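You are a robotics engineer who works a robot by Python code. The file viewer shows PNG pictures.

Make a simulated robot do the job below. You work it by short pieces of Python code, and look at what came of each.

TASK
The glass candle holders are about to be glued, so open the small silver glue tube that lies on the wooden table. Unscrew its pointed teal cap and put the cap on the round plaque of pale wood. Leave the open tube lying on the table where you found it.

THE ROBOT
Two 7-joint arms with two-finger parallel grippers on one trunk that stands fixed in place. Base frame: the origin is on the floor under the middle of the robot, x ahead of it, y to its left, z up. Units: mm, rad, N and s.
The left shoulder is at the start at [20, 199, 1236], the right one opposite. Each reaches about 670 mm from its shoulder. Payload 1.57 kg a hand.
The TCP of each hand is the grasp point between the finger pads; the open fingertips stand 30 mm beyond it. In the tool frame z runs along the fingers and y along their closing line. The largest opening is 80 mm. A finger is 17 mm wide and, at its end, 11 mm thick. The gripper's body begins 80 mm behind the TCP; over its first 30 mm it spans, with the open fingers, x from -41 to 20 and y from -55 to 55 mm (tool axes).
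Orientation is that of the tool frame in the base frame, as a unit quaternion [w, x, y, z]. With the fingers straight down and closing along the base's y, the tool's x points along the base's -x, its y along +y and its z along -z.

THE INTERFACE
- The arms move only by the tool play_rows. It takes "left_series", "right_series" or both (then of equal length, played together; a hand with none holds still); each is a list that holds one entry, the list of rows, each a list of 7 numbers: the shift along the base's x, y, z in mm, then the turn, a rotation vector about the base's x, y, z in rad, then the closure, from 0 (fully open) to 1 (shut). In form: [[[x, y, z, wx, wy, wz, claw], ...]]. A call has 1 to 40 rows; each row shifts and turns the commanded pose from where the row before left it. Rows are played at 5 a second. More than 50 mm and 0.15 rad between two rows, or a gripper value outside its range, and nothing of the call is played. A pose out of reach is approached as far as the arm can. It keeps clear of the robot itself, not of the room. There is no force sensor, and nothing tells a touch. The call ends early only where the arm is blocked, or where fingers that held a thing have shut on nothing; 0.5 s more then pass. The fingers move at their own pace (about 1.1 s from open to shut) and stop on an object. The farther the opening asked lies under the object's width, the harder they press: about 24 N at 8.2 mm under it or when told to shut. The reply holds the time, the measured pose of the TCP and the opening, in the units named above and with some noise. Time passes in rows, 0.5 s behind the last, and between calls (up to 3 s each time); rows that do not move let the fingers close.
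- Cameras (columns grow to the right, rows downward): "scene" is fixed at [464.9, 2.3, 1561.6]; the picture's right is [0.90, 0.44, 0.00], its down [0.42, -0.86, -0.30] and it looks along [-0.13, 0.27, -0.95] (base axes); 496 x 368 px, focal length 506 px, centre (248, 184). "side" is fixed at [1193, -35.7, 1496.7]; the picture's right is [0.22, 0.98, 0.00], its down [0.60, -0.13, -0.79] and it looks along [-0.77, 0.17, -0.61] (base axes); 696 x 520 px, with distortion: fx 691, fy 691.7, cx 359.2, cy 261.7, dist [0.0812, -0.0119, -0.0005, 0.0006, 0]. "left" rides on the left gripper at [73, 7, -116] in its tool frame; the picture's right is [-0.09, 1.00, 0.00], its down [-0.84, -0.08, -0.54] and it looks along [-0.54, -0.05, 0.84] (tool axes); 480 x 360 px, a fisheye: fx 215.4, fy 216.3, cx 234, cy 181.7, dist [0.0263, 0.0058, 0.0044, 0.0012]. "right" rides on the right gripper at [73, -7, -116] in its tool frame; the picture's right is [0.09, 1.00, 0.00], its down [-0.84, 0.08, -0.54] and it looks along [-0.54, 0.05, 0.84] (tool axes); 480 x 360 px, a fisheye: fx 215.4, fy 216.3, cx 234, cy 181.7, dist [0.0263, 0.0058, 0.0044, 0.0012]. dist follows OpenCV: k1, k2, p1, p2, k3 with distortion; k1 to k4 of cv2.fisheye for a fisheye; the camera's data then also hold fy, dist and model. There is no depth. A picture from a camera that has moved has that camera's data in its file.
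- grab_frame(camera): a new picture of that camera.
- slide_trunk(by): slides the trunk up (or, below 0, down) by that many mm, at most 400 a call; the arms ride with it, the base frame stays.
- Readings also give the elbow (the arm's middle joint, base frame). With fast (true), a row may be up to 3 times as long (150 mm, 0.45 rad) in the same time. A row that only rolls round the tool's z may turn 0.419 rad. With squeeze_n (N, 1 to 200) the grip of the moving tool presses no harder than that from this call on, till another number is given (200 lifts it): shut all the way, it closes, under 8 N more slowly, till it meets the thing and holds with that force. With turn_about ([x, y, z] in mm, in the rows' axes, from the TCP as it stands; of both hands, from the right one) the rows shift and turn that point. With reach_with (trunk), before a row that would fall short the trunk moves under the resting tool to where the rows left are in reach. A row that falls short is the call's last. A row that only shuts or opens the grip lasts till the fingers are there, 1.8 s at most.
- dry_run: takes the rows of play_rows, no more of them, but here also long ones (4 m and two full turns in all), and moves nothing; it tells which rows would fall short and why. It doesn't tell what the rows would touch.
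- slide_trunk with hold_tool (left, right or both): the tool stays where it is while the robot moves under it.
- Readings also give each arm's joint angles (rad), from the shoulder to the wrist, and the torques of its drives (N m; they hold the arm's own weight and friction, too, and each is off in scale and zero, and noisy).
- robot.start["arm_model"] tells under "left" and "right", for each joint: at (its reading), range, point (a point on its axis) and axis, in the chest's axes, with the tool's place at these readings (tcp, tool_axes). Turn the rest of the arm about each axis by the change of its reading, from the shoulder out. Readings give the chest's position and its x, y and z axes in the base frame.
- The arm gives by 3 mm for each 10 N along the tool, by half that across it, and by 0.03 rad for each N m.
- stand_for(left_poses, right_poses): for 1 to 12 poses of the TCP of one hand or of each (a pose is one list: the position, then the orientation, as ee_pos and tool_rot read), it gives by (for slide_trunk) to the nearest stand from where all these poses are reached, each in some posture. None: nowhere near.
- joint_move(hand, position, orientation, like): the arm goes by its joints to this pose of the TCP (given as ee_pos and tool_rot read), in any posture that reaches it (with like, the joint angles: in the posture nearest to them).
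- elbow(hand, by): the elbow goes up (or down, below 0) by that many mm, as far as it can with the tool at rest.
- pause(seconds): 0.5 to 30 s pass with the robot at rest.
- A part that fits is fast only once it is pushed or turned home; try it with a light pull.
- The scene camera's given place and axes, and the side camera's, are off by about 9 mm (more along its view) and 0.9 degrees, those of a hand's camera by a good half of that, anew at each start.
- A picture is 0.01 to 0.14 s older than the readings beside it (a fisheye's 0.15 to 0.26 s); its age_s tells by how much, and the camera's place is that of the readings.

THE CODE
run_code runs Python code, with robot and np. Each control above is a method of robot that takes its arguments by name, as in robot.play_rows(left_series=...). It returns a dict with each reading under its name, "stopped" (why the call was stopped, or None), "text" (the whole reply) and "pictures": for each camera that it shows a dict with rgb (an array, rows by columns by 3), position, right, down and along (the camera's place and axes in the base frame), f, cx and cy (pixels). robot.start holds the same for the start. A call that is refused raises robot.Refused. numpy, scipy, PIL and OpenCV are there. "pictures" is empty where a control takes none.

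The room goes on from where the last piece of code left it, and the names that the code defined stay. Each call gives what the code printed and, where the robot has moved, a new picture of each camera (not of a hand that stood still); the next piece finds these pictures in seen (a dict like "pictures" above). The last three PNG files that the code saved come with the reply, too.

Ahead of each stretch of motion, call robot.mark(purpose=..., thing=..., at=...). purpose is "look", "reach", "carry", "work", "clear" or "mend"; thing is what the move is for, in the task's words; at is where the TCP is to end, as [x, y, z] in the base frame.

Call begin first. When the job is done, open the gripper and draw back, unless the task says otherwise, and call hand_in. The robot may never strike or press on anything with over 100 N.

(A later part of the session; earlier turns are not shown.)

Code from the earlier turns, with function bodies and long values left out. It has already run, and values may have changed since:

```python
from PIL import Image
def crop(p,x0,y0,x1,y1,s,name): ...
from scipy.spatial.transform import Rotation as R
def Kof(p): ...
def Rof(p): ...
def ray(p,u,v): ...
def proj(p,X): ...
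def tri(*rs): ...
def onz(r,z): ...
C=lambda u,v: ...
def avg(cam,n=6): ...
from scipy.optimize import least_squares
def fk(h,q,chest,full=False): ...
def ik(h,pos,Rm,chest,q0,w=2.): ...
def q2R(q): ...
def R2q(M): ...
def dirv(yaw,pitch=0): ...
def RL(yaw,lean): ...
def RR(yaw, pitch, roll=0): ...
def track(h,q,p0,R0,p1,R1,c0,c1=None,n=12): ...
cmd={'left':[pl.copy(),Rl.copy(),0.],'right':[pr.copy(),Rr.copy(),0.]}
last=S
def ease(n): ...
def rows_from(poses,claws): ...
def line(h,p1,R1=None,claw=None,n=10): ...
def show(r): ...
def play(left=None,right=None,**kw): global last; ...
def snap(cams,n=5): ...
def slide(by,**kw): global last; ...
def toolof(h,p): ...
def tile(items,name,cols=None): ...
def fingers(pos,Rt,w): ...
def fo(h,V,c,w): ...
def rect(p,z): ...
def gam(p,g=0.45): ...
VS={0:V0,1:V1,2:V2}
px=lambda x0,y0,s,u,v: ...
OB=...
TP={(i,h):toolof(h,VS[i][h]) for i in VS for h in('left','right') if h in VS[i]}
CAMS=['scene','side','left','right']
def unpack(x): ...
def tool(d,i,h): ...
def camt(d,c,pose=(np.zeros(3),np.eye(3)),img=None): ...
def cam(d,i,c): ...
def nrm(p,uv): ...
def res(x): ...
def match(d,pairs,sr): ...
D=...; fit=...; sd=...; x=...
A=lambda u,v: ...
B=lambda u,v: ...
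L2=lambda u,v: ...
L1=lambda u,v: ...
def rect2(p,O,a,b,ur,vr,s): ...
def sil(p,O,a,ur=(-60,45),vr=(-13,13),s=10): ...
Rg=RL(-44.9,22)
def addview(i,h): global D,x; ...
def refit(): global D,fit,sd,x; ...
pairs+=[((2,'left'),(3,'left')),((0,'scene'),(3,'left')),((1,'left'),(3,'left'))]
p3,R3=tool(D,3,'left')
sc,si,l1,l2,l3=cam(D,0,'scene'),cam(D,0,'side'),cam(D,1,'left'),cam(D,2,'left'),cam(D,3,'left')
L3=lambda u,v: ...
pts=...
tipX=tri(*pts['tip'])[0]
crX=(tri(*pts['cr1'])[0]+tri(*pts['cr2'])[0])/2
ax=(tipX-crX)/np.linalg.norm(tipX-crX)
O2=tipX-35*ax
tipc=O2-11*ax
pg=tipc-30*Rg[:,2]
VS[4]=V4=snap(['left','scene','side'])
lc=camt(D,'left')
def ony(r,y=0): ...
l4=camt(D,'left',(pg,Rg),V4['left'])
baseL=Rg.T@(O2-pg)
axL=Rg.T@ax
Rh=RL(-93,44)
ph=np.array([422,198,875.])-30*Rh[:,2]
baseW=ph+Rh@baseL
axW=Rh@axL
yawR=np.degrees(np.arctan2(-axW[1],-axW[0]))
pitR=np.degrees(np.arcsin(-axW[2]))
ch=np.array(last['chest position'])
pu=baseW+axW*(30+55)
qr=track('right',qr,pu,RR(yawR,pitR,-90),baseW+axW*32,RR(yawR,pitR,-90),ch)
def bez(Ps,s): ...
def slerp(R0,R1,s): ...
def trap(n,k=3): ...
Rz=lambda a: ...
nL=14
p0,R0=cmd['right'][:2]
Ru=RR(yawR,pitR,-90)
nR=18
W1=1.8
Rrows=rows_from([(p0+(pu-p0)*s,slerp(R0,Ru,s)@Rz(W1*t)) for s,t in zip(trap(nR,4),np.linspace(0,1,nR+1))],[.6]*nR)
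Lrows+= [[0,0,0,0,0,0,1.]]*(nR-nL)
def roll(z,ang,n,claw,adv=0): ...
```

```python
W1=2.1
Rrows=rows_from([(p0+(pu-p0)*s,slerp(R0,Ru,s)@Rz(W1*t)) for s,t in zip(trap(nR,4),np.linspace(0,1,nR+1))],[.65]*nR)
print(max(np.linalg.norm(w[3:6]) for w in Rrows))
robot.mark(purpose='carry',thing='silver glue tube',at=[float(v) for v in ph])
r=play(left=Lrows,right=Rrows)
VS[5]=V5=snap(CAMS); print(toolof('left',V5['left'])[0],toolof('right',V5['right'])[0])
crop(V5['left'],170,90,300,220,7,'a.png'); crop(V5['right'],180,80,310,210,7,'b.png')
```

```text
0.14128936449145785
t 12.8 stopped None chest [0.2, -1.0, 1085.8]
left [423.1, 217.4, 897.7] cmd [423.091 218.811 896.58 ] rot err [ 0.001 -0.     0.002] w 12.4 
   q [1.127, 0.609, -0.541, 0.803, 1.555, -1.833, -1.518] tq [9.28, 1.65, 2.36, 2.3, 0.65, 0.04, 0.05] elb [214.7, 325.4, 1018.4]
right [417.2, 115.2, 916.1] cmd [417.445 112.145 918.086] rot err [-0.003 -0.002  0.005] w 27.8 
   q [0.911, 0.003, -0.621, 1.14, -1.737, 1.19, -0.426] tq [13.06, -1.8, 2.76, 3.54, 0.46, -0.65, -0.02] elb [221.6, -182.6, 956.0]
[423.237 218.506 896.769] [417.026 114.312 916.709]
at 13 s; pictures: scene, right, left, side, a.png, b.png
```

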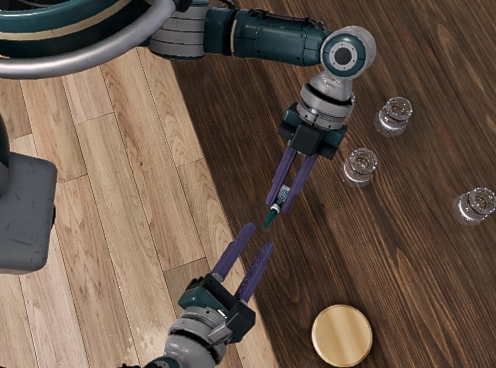

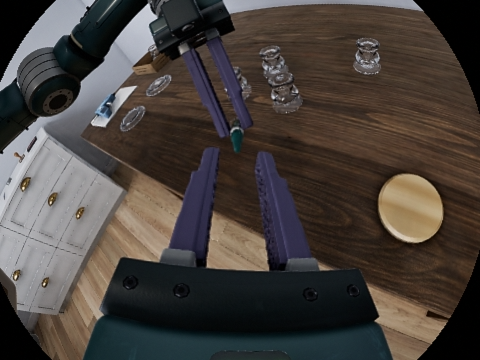

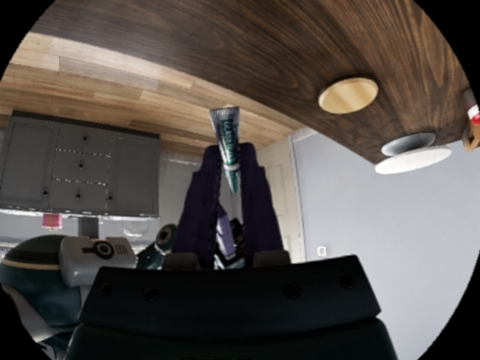

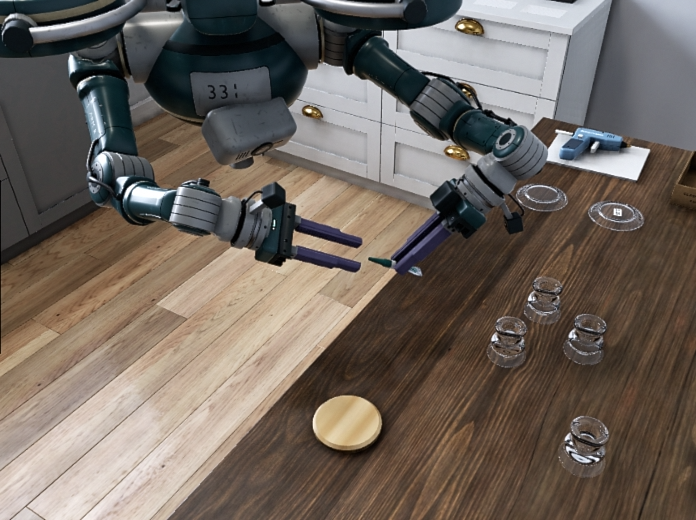

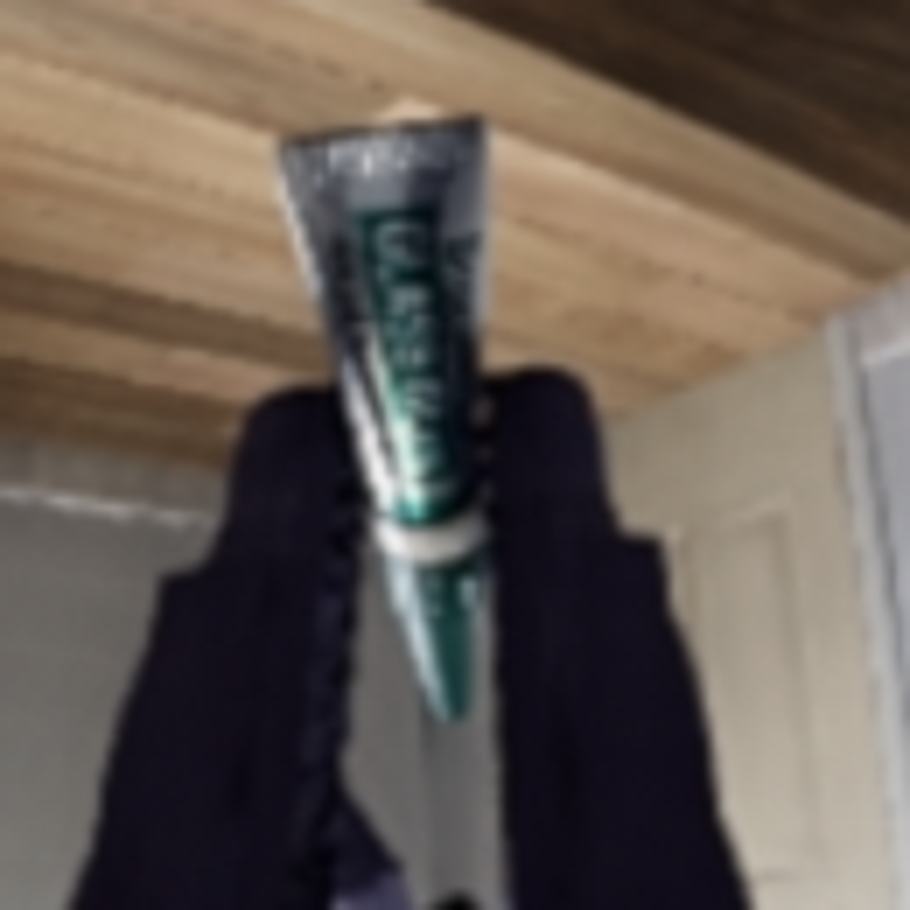

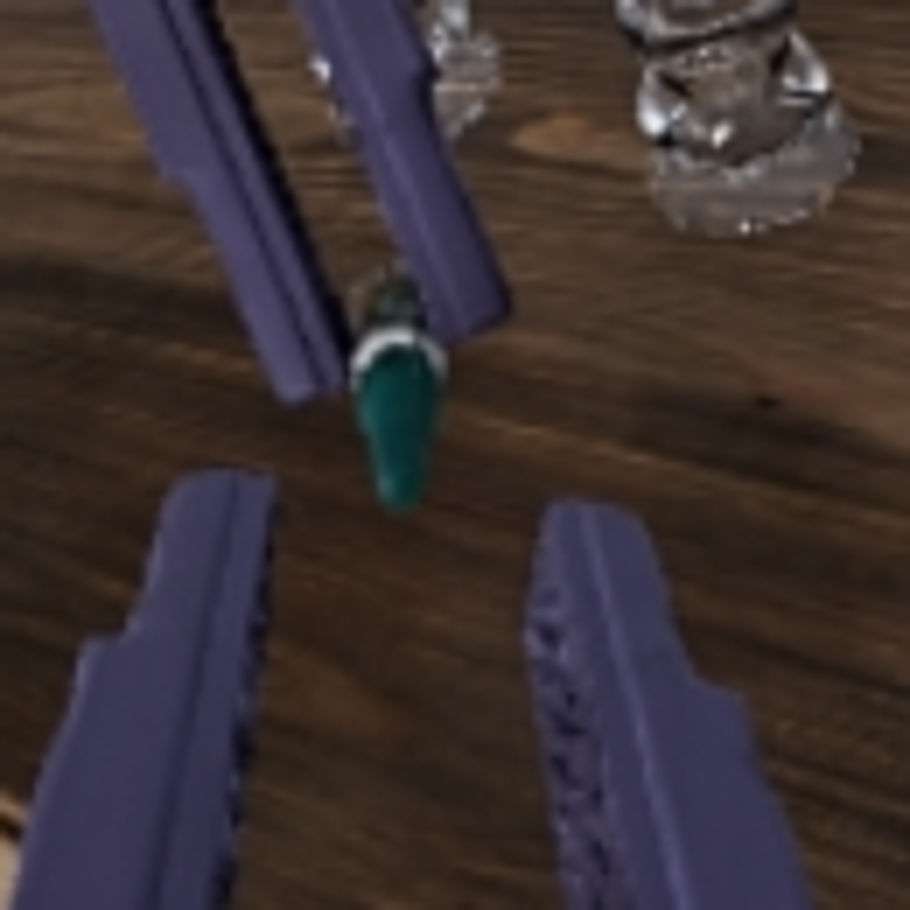

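```python
addview(5,'left'); addview(5,'right')
pairs+=[((0,'scene'),(5,'right')),((0,'side'),(5,'right')),((2,'left'),(5,'right')),((0,'scene'),(5,'left')),((5,'left'),(5,'right'))]
OB+=[(5,'right','right',(8.5,-14,30),px(180,80,7,278,476),.6),(5,'right','right',(8.5,14,30),px(180,80,7,546,498),.6),(5,'right','right',(-8.5,14,30),px(180,80,7,524,640),.9)]
for sr in(7,4): MA=match(D,pairs,sr); refit()
for c in CAMS: print(c,D[c])
pL,RLm=tool(D,5,'left'); pR,RRm=tool(D,5,'right'); print(pL,pR)
baseW=pL+RLm@baseL; axW=RLm@axL
print('cap base in right tool',RRm.T@(baseW-pR),RRm.T@axW)
def capline(p,base,a):
    b=np.cross(a,base-p['position']); b/=np.linalg.norm(b)
    pr_=[(-7,7),(0,7),(10,6.7),(35,2.8)]
    return [proj(p,np.array([base+u*a+r_*b for u,r_ in pr_]+[base+u*a-r_*b for u,r_ in pr_[::-1]]))]
def over(i,w,name,base,a):
    it=[]
    for c in('right','side','scene'):
        p=cam(D,i,c); cx,cy=proj(p,base+25*a)[0]
        it.append((p,cx,cy,40,7,capline(p,base,a)+[proj(p,l) for l in fingers(*tool(D,i,'right'),w)+fingers(pL,RLm,12.4)]))
    tile(it,name,2)
over(5,28,'a.png',baseW,axW)
```

```text
[208, 162, 127, 116, 96, 138, 100, 162, 129, 135, 87, 119, 80, 72, 52, 57, 31]
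z 750.024995210104 0.6084735208493878 rms 0.3883529565033904
[220, 171, 130, 116, 107, 146, 105, 164, 138, 139, 90, 124, 146, 127, 120, 55, 56]
z 750.0787941771239 0.6149599186147572 rms 0.36767517391270554
scene [-3.89  -7.984 14.293 13.584 17.25   4.928]
side [ 3.854 -3.498  4.288  8.78   8.1    4.166]
left [-3.293  0.452  1.98  -9.802  9.525 -2.056]
right [ 0.947 -1.797 -0.965  1.224 -2.797 -2.279]
[423.813 217.951 896.996] [417.999 113.855 914.502]
cap base in right tool [ 2.545 -0.599 80.99 ] [-0.005 -0.008 -1.   ]
at 13 s; pictures: a.png
```

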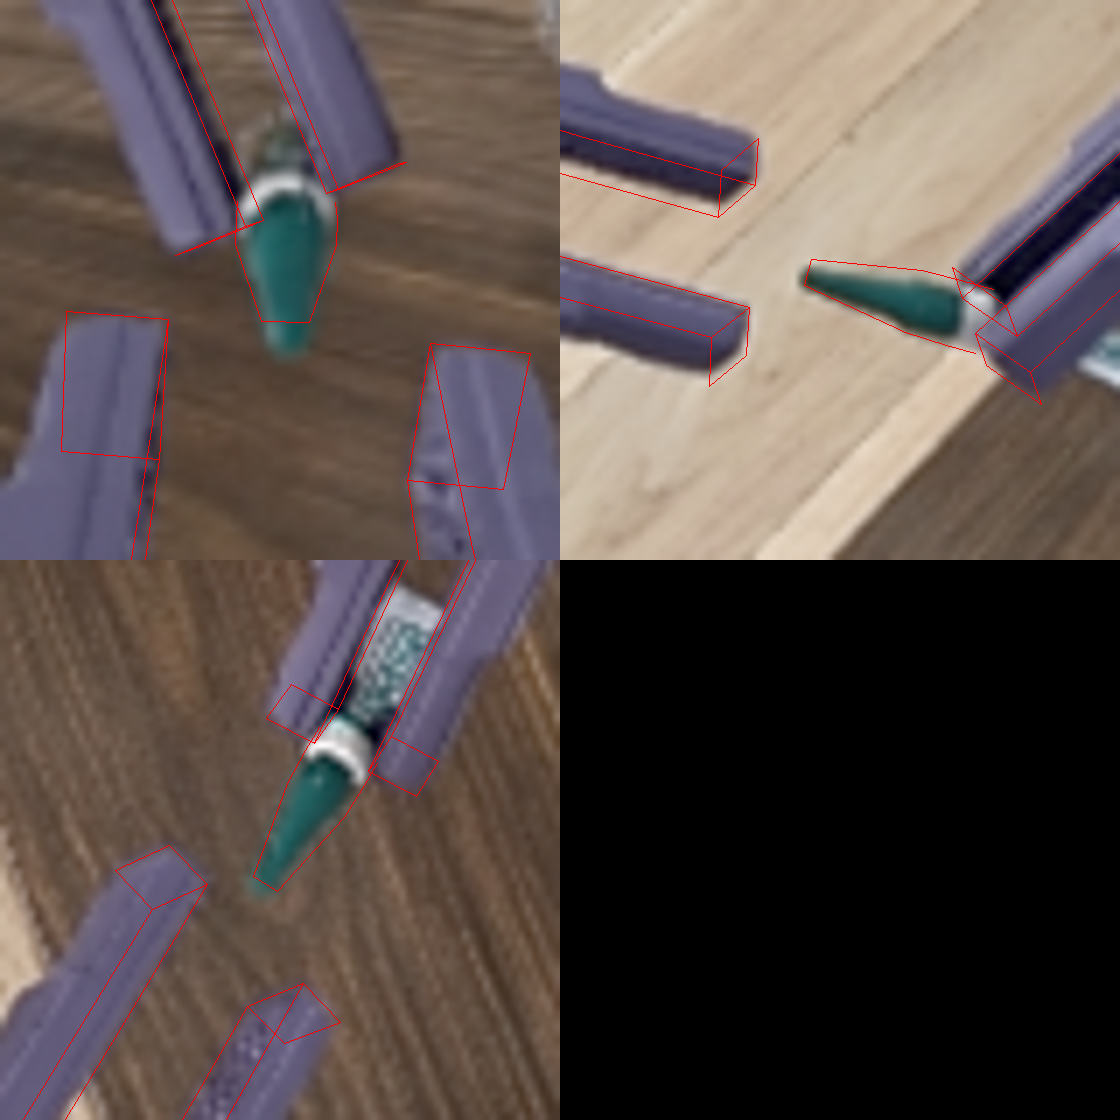

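```python
cmd['right'][0]=pR.copy()
zR=cmd['right'][1][:,2].copy()
sh=RRm@[1.7,-0.6,32]
rows=[list(map(float,np.r_[sh*s,zR*3.3*s,.65])) for s in np.diff(trap(10,2))]
robot.mark(purpose='reach',thing='pointed teal cap',at=[float(v) for v in baseW+axW*32.5])
try: r=play(right=rows)
except robot.Refused as e: print('refused',e)
else:
    VS[6]=V6=snap(CAMS); print(toolof('left',V6['left'])[0],toolof('right',V6['right'])[0])
    over(6,28,'a.png',baseW,axW); crop(V6['right'],180,100,310,230,7,'b.png')
```

```text
refused row 2 steps farther than a row can; nothing moved
at 13 s; pictures: scene, side
```

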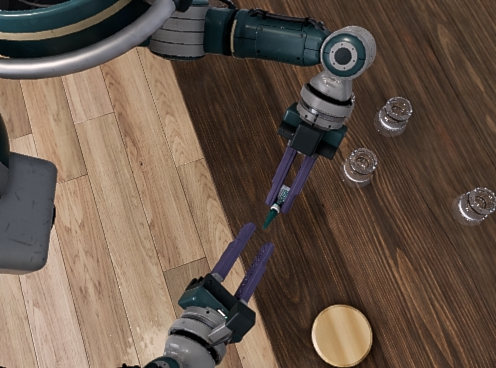

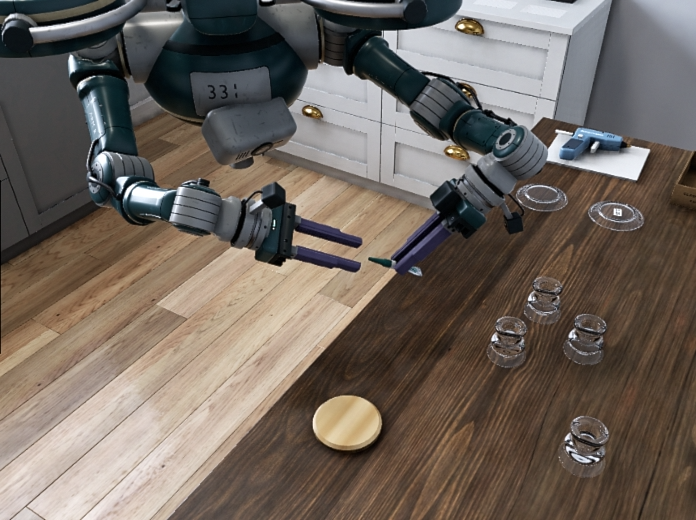

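```python
rows=[list(map(float,np.r_[sh*s,zR*3.28*s,.65])) for s in np.diff(trap(23,2))]
r=play(right=rows)
VS[6]=V6=snap(CAMS); print(toolof('left',V6['left'])[0],toolof('right',V6['right'])[0])
over(6,28,'a.png',baseW,axW); crop(V6['right'],180,100,310,230,7,'b.png')
```

```text
t 18.0 stopped None chest [0.4, -0.5, 1086.7]
left [423.0, 217.6, 897.6] cmd [423.091 218.811 896.58 ] rot err [ 0.001 -0.     0.002] w 12.4 
   q [1.124, 0.609, -0.541, 0.801, 1.555, -1.829, -1.522] tq [9.37, 1.88, 2.4, 2.27, 0.62, 0.03, 0.03] elb [213.9, 324.4, 1019.4]
right [418.0, 143.4, 905.4] cmd [419.7   143.532 902.517] rot err [-0.001 -0.009 -0.001] w 27.8 
   q [0.853, -0.204, -0.396, 1.025, -2.0, 1.264, 2.752] tq [11.9, -3.09, 1.9, 3.69, 0.63, -0.63, -0.01] elb [211.7, -138.6, 954.4]
[423.139 218.706 896.669] [419.247 143.609 904.569]
at 18 s; pictures: scene, right, side, a.png, b.png
```

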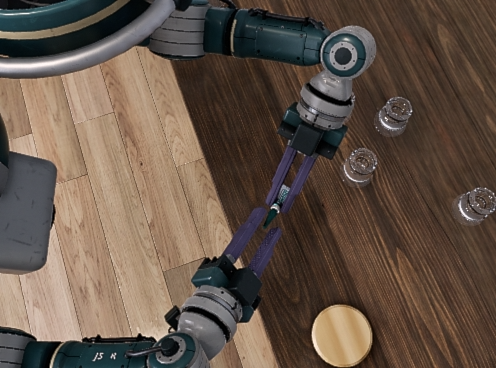

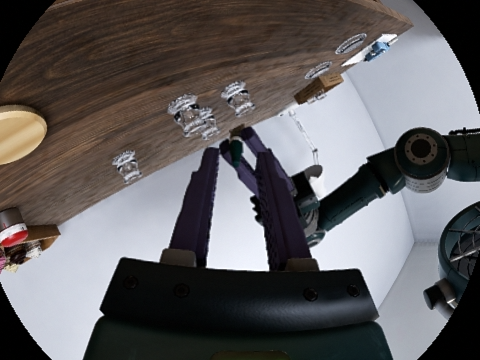

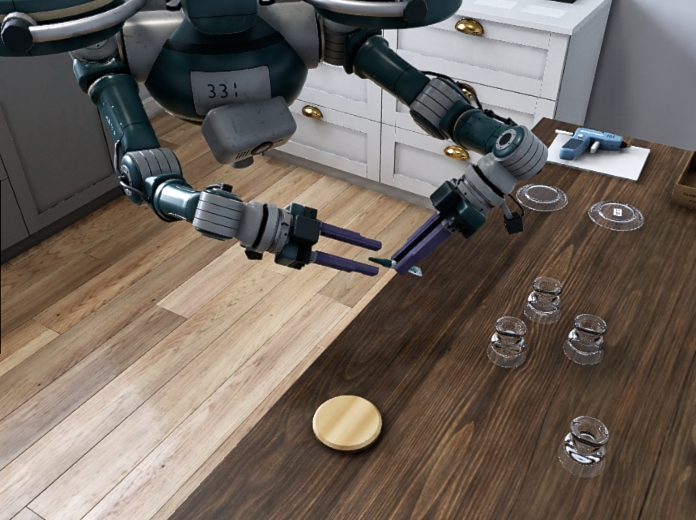

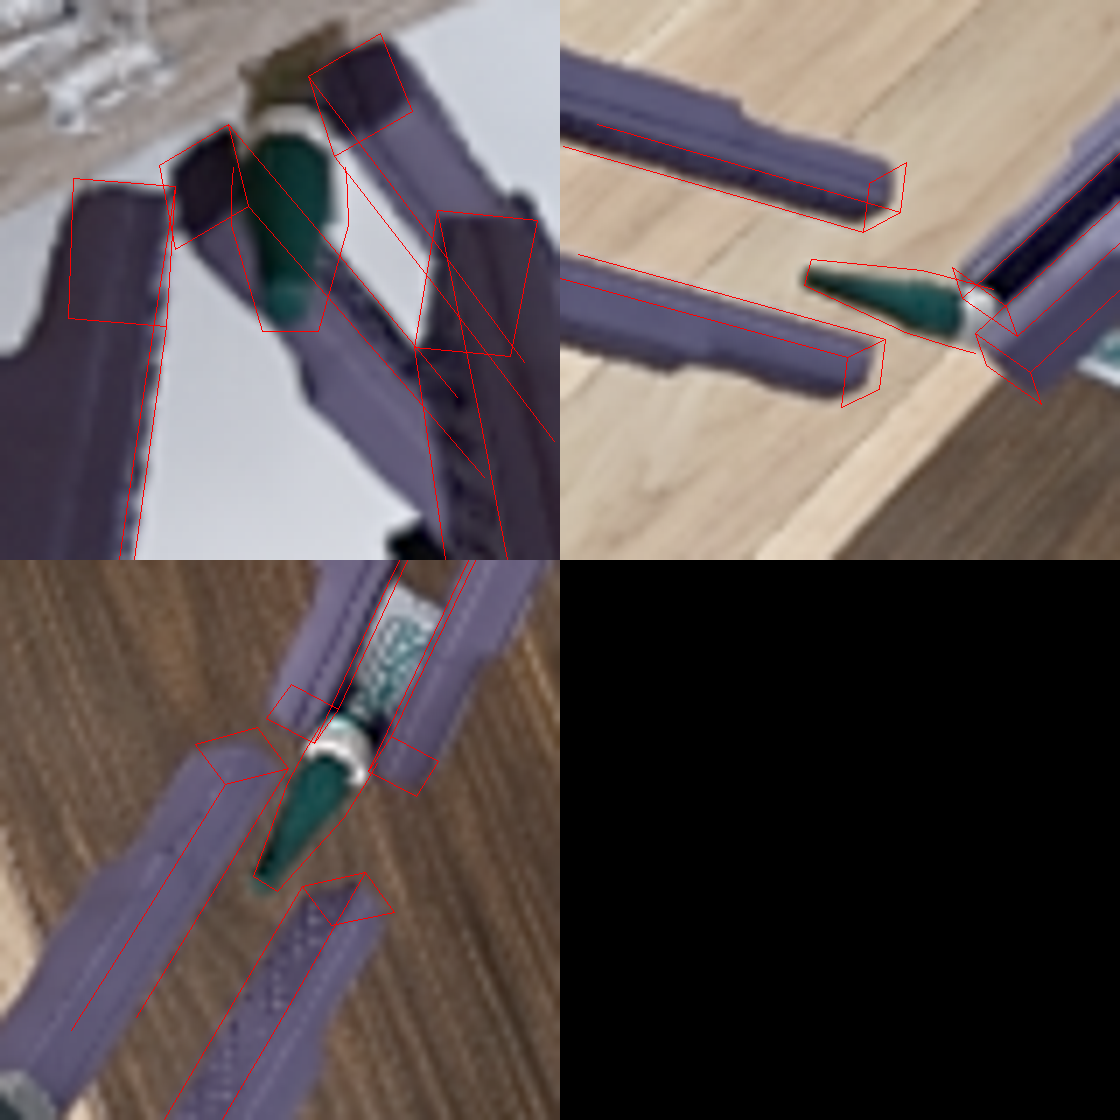

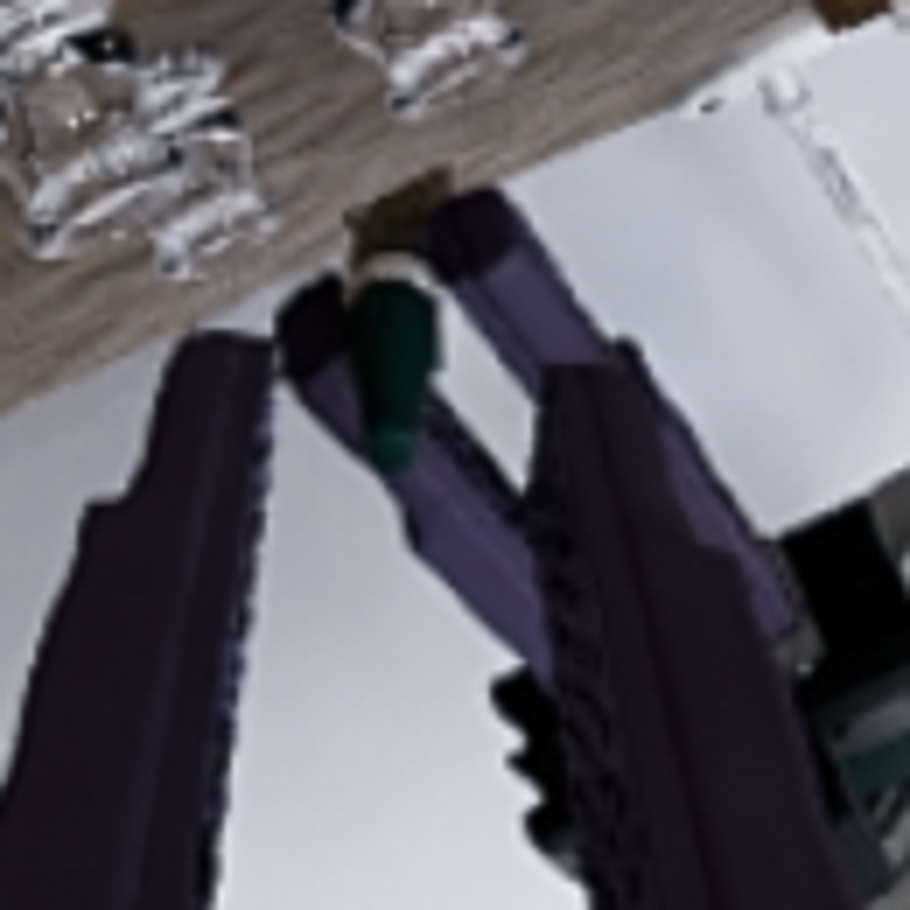

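```python
org={}
for c in('side','scene'):
    cx,cy=proj(cam(D,6,c),baseW+25*axW)[0]; org[c]=(int(cx-40),int(cy-40))
addview(6,'right')
pairs+=[((0,'scene'),(6,'right')),((5,'right'),(6,'right')),((2,'left'),(6,'right'))]
for sr in(7,4): MA=match(D,pairs,sr); refit()
for c in CAMS: print(c,D[c])
pL,RLm=tool(D,5,'left'); pR,RRm=tool(D,6,'right'); print(pL,pR,tool(D,5,'right')[0])
r5,r6,l5,si,sc=cam(D,5,'right'),cam(D,6,'right'),cam(D,5,'left'),cam(D,6,'side'),cam(D,6,'scene')
T=[ray(r5,*px(180,80,7,401,492)),ray(r6,*px(180,100,7,391,449)),ray(l5,*px(170,90,7,451,716)),ray(si,*px(*org['side'],7,802-560,276)),ray(sc,*px(*org['scene'],7,261,886-560))]
for t in(T,T[:2],T[3:]): X,e=tri(*t); print(X,e,RRm.T@(X-pR))
baseW=pL+RLm@baseL; axW=RLm@axL
print('model',RRm.T@(baseW+35*axW-pR),RRm.T@(baseW-pR),RRm.T@axW)
tipW=tri(*T)[0]; b2=tipW-35*axW
Image.fromarray(np.vstack([sil(p,b2,axW,(-30,70),(-24,24),10) for p in(si,sc)])).save('b.png')
over(6,28,'a.png',b2,axW)
```

```text
[207, 157, 126, 117, 92, 139, 99, 159, 127, 135, 86, 119, 141, 119, 122, 56, 56, 105, 93, 87]
z 750.1167276655958 0.5852517016319861 rms 0.3670156737243399
[221, 170, 131, 116, 108, 144, 106, 164, 139, 138, 90, 123, 146, 128, 118, 55, 56, 106, 97, 88]
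z 750.1449146850256 0.59038522725037 rms 0.37284734504047734
scene [-3.781 -7.556 13.739 13.566 17.101  4.407]
side [ 3.44  -2.641  3.796  8.767  7.659  3.838]
left [-3.281  0.421  2.011 -9.807  9.891 -2.316]
right [ 0.984 -1.813 -0.923  0.773 -2.733 -2.543]
[423.828 218.071 896.952] [419.035 141.796 905.096] [418.092 114.22  914.312]
[419.777 155.906 895.715] [0.5, 0.7, 0.9, 0.1, 0.5] [ 1.973 -1.47  16.78 ]
[419.787 156.215 894.95 ] [0.2, 0.2] [ 2.419 -1.809 17.387]
[419.906 156.036 895.889] [0.3, 0.3] [ 1.728 -1.433 16.83 ]
model [ 0.308 -0.93  16.823] [ 0.235 -0.907 51.823] [ 0.002 -0.001 -1.   ]
at 18 s; pictures: b.png, a.png
```

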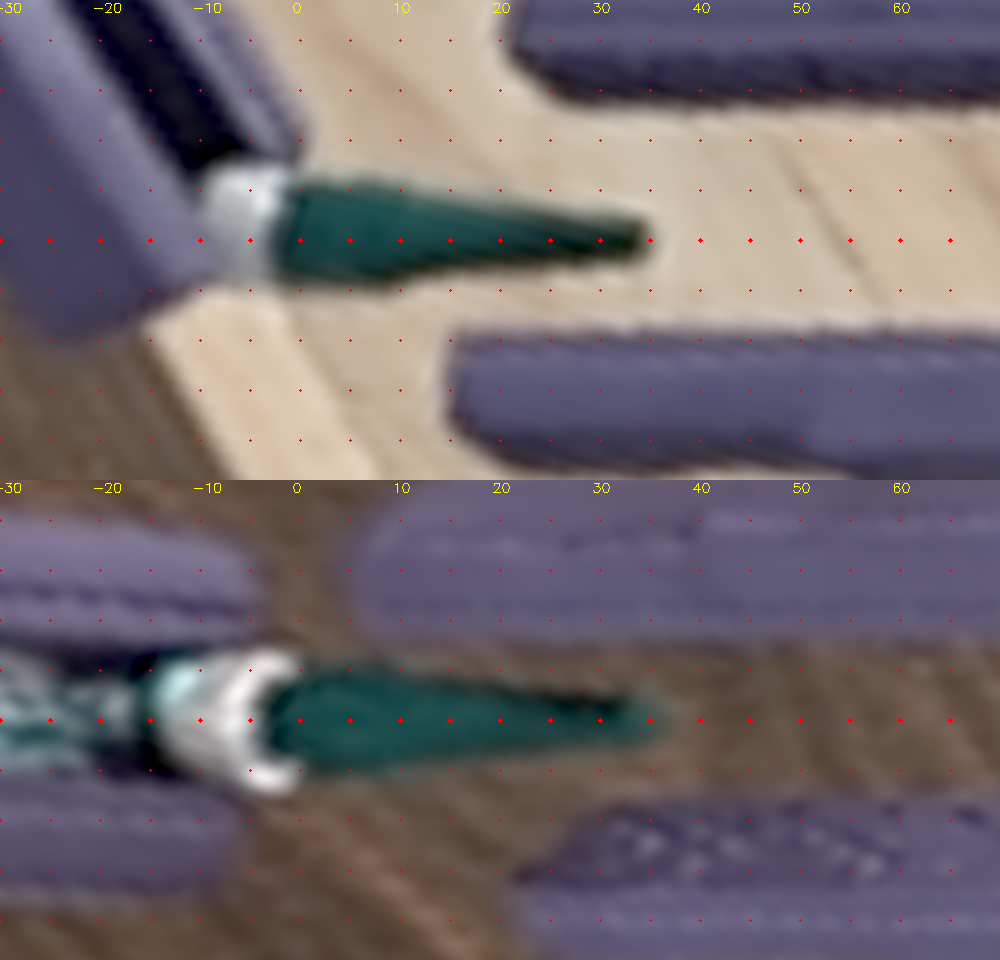

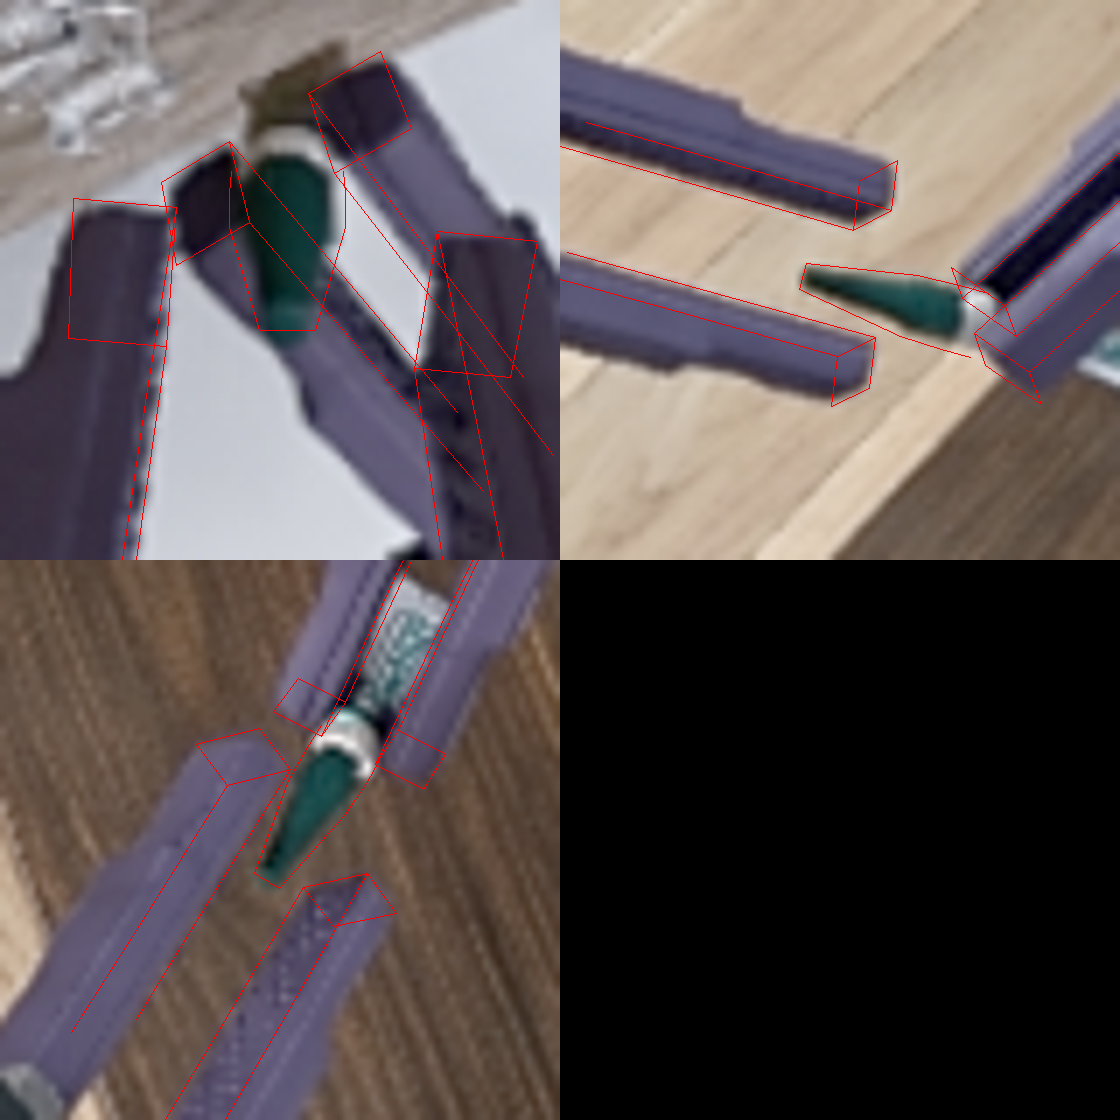

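```python
c2=tri(ray(r6,*px(180,100,7,345,217)),ray(l5,*px(170,90,7,488,115)),ray(sc,*px(*org['scene'],7,443,610-560)))
c1=tri(ray(r6,*px(180,100,7,450,167)),ray(l5,*px(170,90,7,275,140)))
print(c1,c2); crW=(c1[0]+c2[0])/2; a2=tipW-crW; print(np.linalg.norm(a2)); a2/=np.linalg.norm(a2)
print(RRm.T@a2,RRm.T@(tipW-35*a2-pR), 'in left',RLm.T@a2,RLm.T@(tipW-35*a2-pL))
print(R.from_matrix(RRm@cmd['right'][1].T).as_rotvec())
```

```text
(array([415.688, 237.385, 860.561]), [0.1, 0.1]) (array([431.6  , 235.63 , 859.508]), [1.8, 2.4, 4.2])
88.23113393953831
[ 0.014 -0.021 -1.   ] [ 1.472 -0.736 51.769] in left [-0.939  0.008  0.344] [-11.109  -0.905  32.101]
[-0.002 -0.004 -0.001]
at 18 s; pictures: none, as the robot has not moved
```

```python
aT=np.array([.022,-.012,-1]); aT/=np.linalg.norm(aT); axW=RRm@aT; baseW=pR+RRm@[1.3,-1.1,51.8]
rv=np.cross(RRm[:,2],-axW); pc=baseW+32.3*axW
cmd['right'][0]=pR.copy(); Rc=R.from_rotvec(rv).as_matrix()@cmd['right'][1]@Rz(.15); print(pc-pR,rv)
rows=line('right',pc,Rc,None,4)+[[0,0,0,0,0,0,1.]]
d=robot.dry_run(right_series=[rows+roll(Rc[:,2],-5.7,20,1.)]); print(d['text'])
if 'every row' in d['text']:
    robot.mark(purpose='reach',thing='pointed teal cap',at=[float(v) for v in pc])
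    r=play(right=rows,squeeze_n=200)
    VS[7]=V7=snap(CAMS); print(toolof('left',V7['left'])[0],toolof('right',V7['right'])[0])
    def quad(V,name='a.png'): tile([(V['left'],232,155,55,5,None),(V['right'],238,165,55,5,None),(V['side'],380,258,55,5,None),(V['scene'],272,215,55,5,None)],name,2)
    quad(V7)
```

```text
[  0.871  16.559 -10.581] [ 0.025 -0.003 -0.004]
every row is in reach
t 20.2 stopped None chest [0.4, -0.5, 1086.7]
left [423.2, 217.6, 897.4] cmd [423.091 218.811 896.58 ] rot err [ 0.001 -0.     0.002] w 12.4 
   q [1.124, 0.609, -0.541, 0.801, 1.553, -1.829, -1.524] tq [9.43, 1.51, 2.33, 2.47, 0.76, -0.27, 0.04] elb [213.9, 324.4, 1019.4]
right [419.6, 158.9, 893.8] cmd [419.906 158.354 894.515] rot err [ 0.006 -0.006 -0.003] w 10.7 
   q [0.859, -0.257, -0.375, 0.908, -1.993, 1.199, 2.812] tq [12.81, -2.31, 1.88, 3.3, 0.39, -0.73, -0.02] elb [208.1, -128.5, 956.4]
[423.287 218.695 896.452] [419.428 158.736 894.89 ]
at 20 s; pictures: scene, right, side, a.png
```

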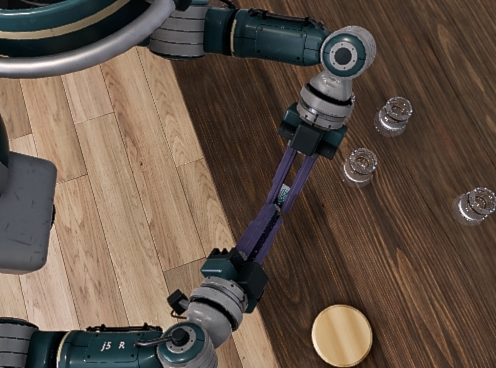

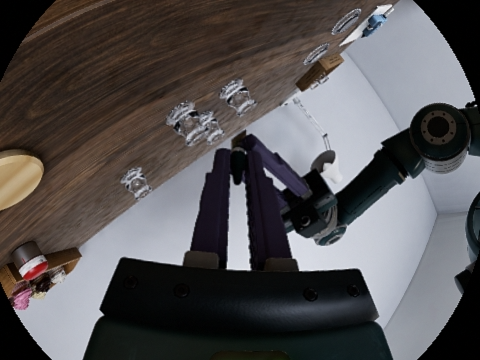

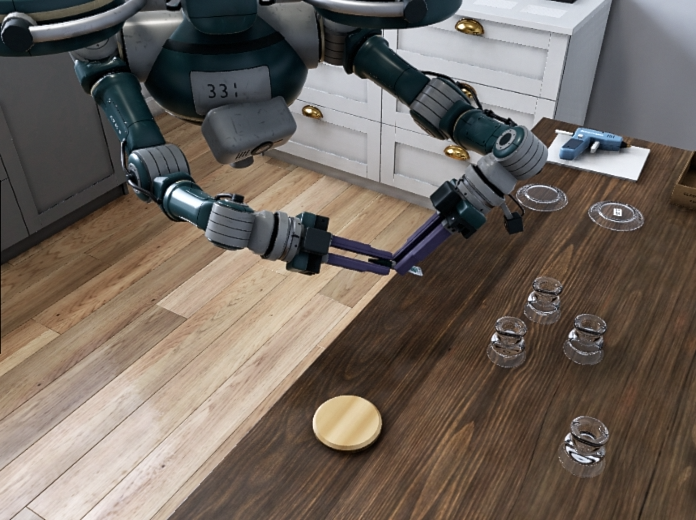

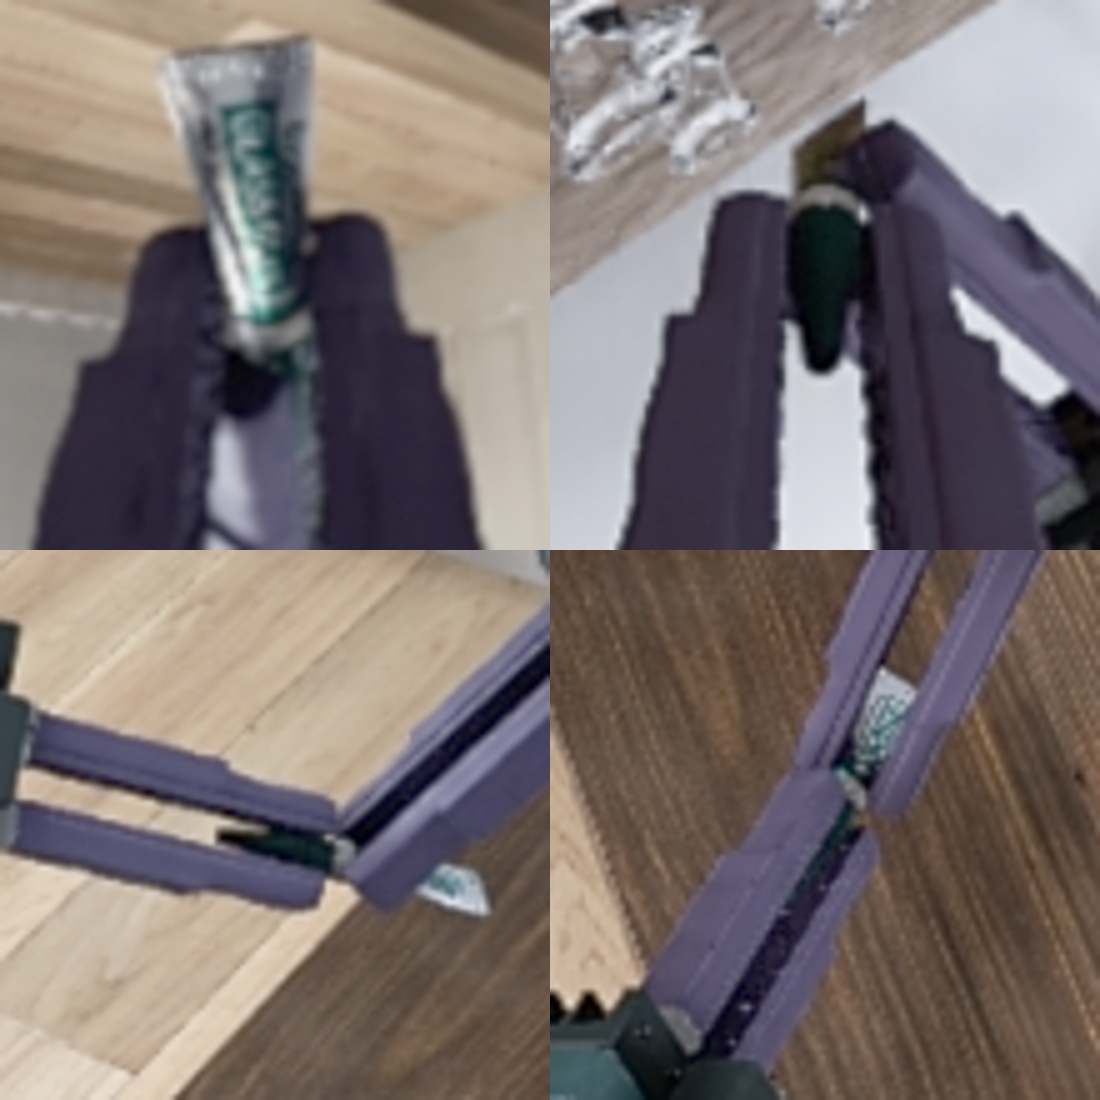

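```python
rc=camt(D,'right'); print(proj(rc,[[0,0,-2.7],[1,0,-2.7],[5.5,0,32.3]]),px(183,110,5,272,358),px(183,110,5,277,207))
zR=cmd['right'][1][:,2].copy()
robot.mark(purpose='work',thing='pointed teal cap',at=[float(v) for v in pc-1.5*zR])
r=play(right=roll(zR,-1.33,10,1.,-0.35))
VS[8]=V8=snap(CAMS); quad(V8)
```

```text
[[237.528 182.347]
 [237.694 181.02 ]
 [237.871 151.038]] [236.9 181.1] [237.9 150.9]
t 22.6 stopped None chest [0.3, -0.5, 1086.7]
left [423.1, 217.5, 897.6] cmd [423.091 218.811 896.58 ] rot err [-0.004 -0.002  0.001] w 12.4 
   q [1.124, 0.609, -0.539, 0.799, 1.557, -1.829, -1.527] tq [8.72, 1.99, 2.42, 2.54, 0.49, -0.12, 0.07] elb [213.9, 324.4, 1019.4]
right [418.9, 160.0, 895.3] cmd [419.887 158.035 894.656] rot err [ 0.008 -0.005 -0.002] w 10.0 
   q [0.888, -0.192, -0.518, 0.915, -1.857, 1.131, 1.513] tq [12.05, -2.97, 3.02, 3.16, 0.44, -0.59, -0.03] elb [213.1, -140.7, 958.9]
at 23 s; pictures: scene, right, side, a.png
```

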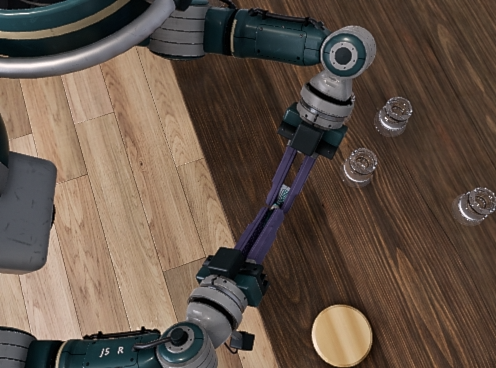

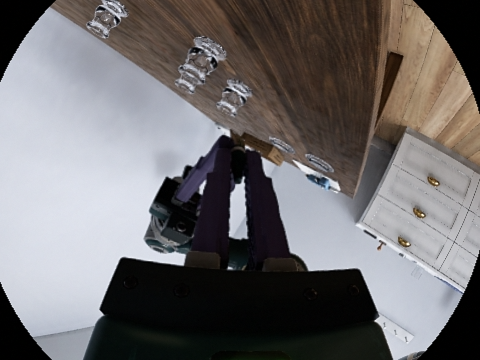

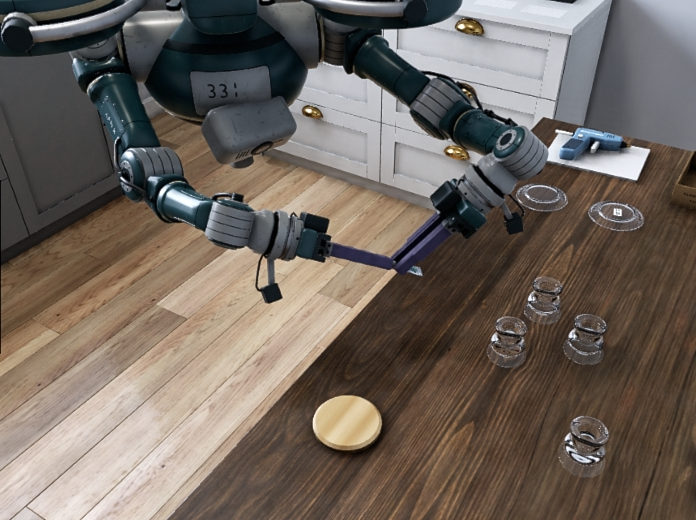

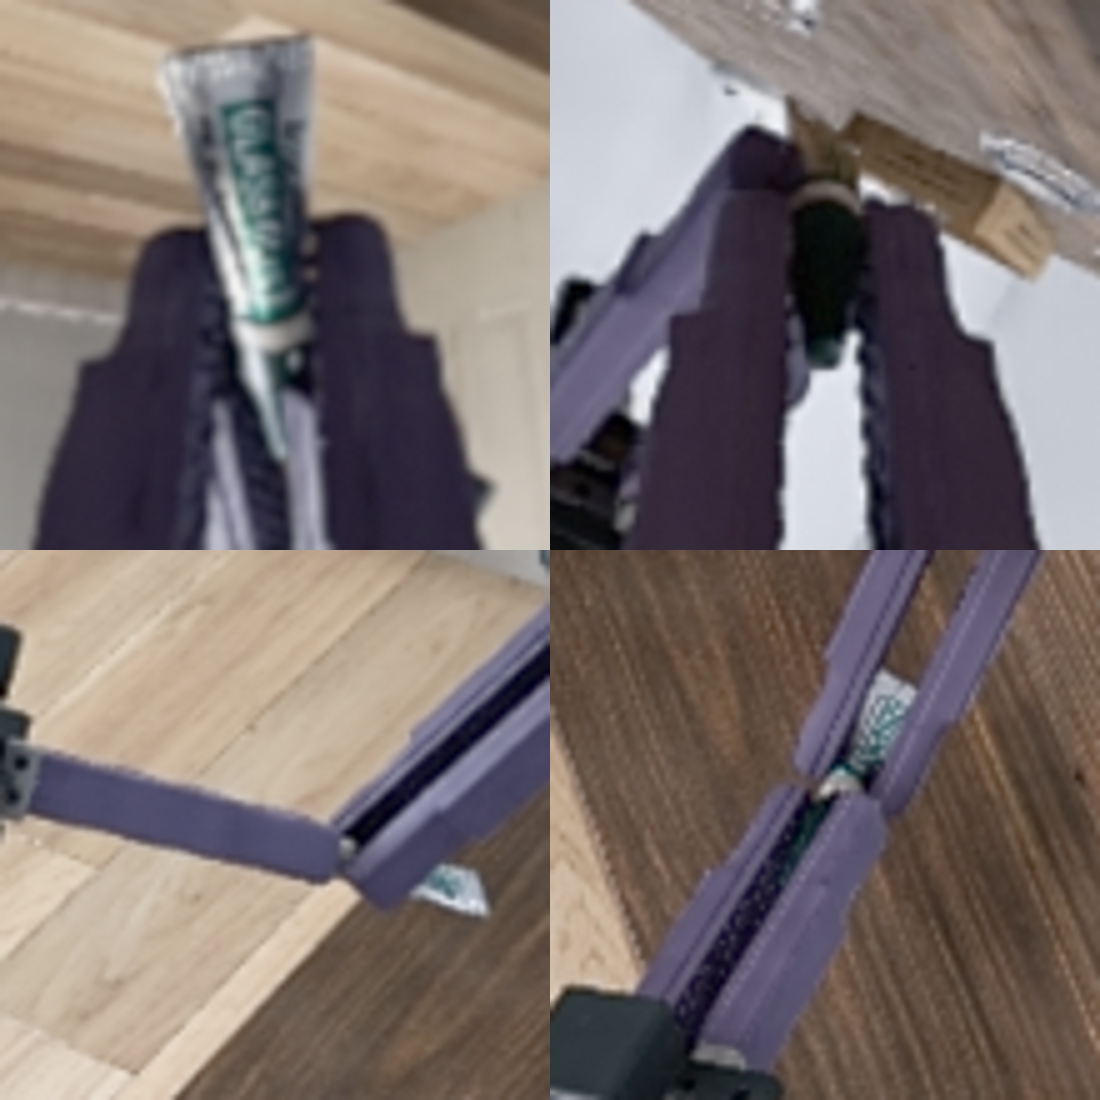

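```python
try: r=play(right=roll(zR,-4.36,18,1.,-1.6))
except robot.Refused as e:
    print(e); r=play(right=roll(zR,-4.36,31,1.,-1.6))
VS[9]=V9=snap(CAMS); quad(V9)
for i in(7,8,9): print(toolof('left',VS[i]['left'])[0],toolof('right',VS[i]['right'])[0])
tile([(VS[i][c],*xy,20,9,None) for c,xy in(('right',(238,160)),('left',(232,170)),('side',(390,262))) for i in(7,8,9)],'b.png',3)
```

```text
t 26.6 stopped None chest [0.4, -0.5, 1086.6]
left [422.7, 217.3, 897.4] cmd [423.091 218.811 896.58 ] rot err [-0.002 -0.002 -0.002] w 12.3 
   q [1.124, 0.607, -0.539, 0.798, 1.557, -1.831, -1.529] tq [9.72, 2.57, 2.62, 2.47, 0.41, 0.31, 0.12] elb [213.9, 324.4, 1019.4]
right [418.9, 156.5, 895.5] cmd [419.803 156.572 895.3  ] rot err [-0.    -0.005 -0.   ] w 10.0 
   q [0.953, -0.105, -0.733, 0.918, -1.653, 1.026, -2.815] tq [13.23, -2.87, 2.9, 3.31, 0.4, 0.0, -0.01] elb [224.9, -156.7, 967.5]
[423.287 218.695 896.452] [419.428 158.736 894.89 ]
[422.897 218.722 898.072] [418.345 158.006 895.337]
[422.298 219.094 898.305] [419.254 157.15  895.943]
at 27 s; pictures: scene, right, side, a.png, b.png
```

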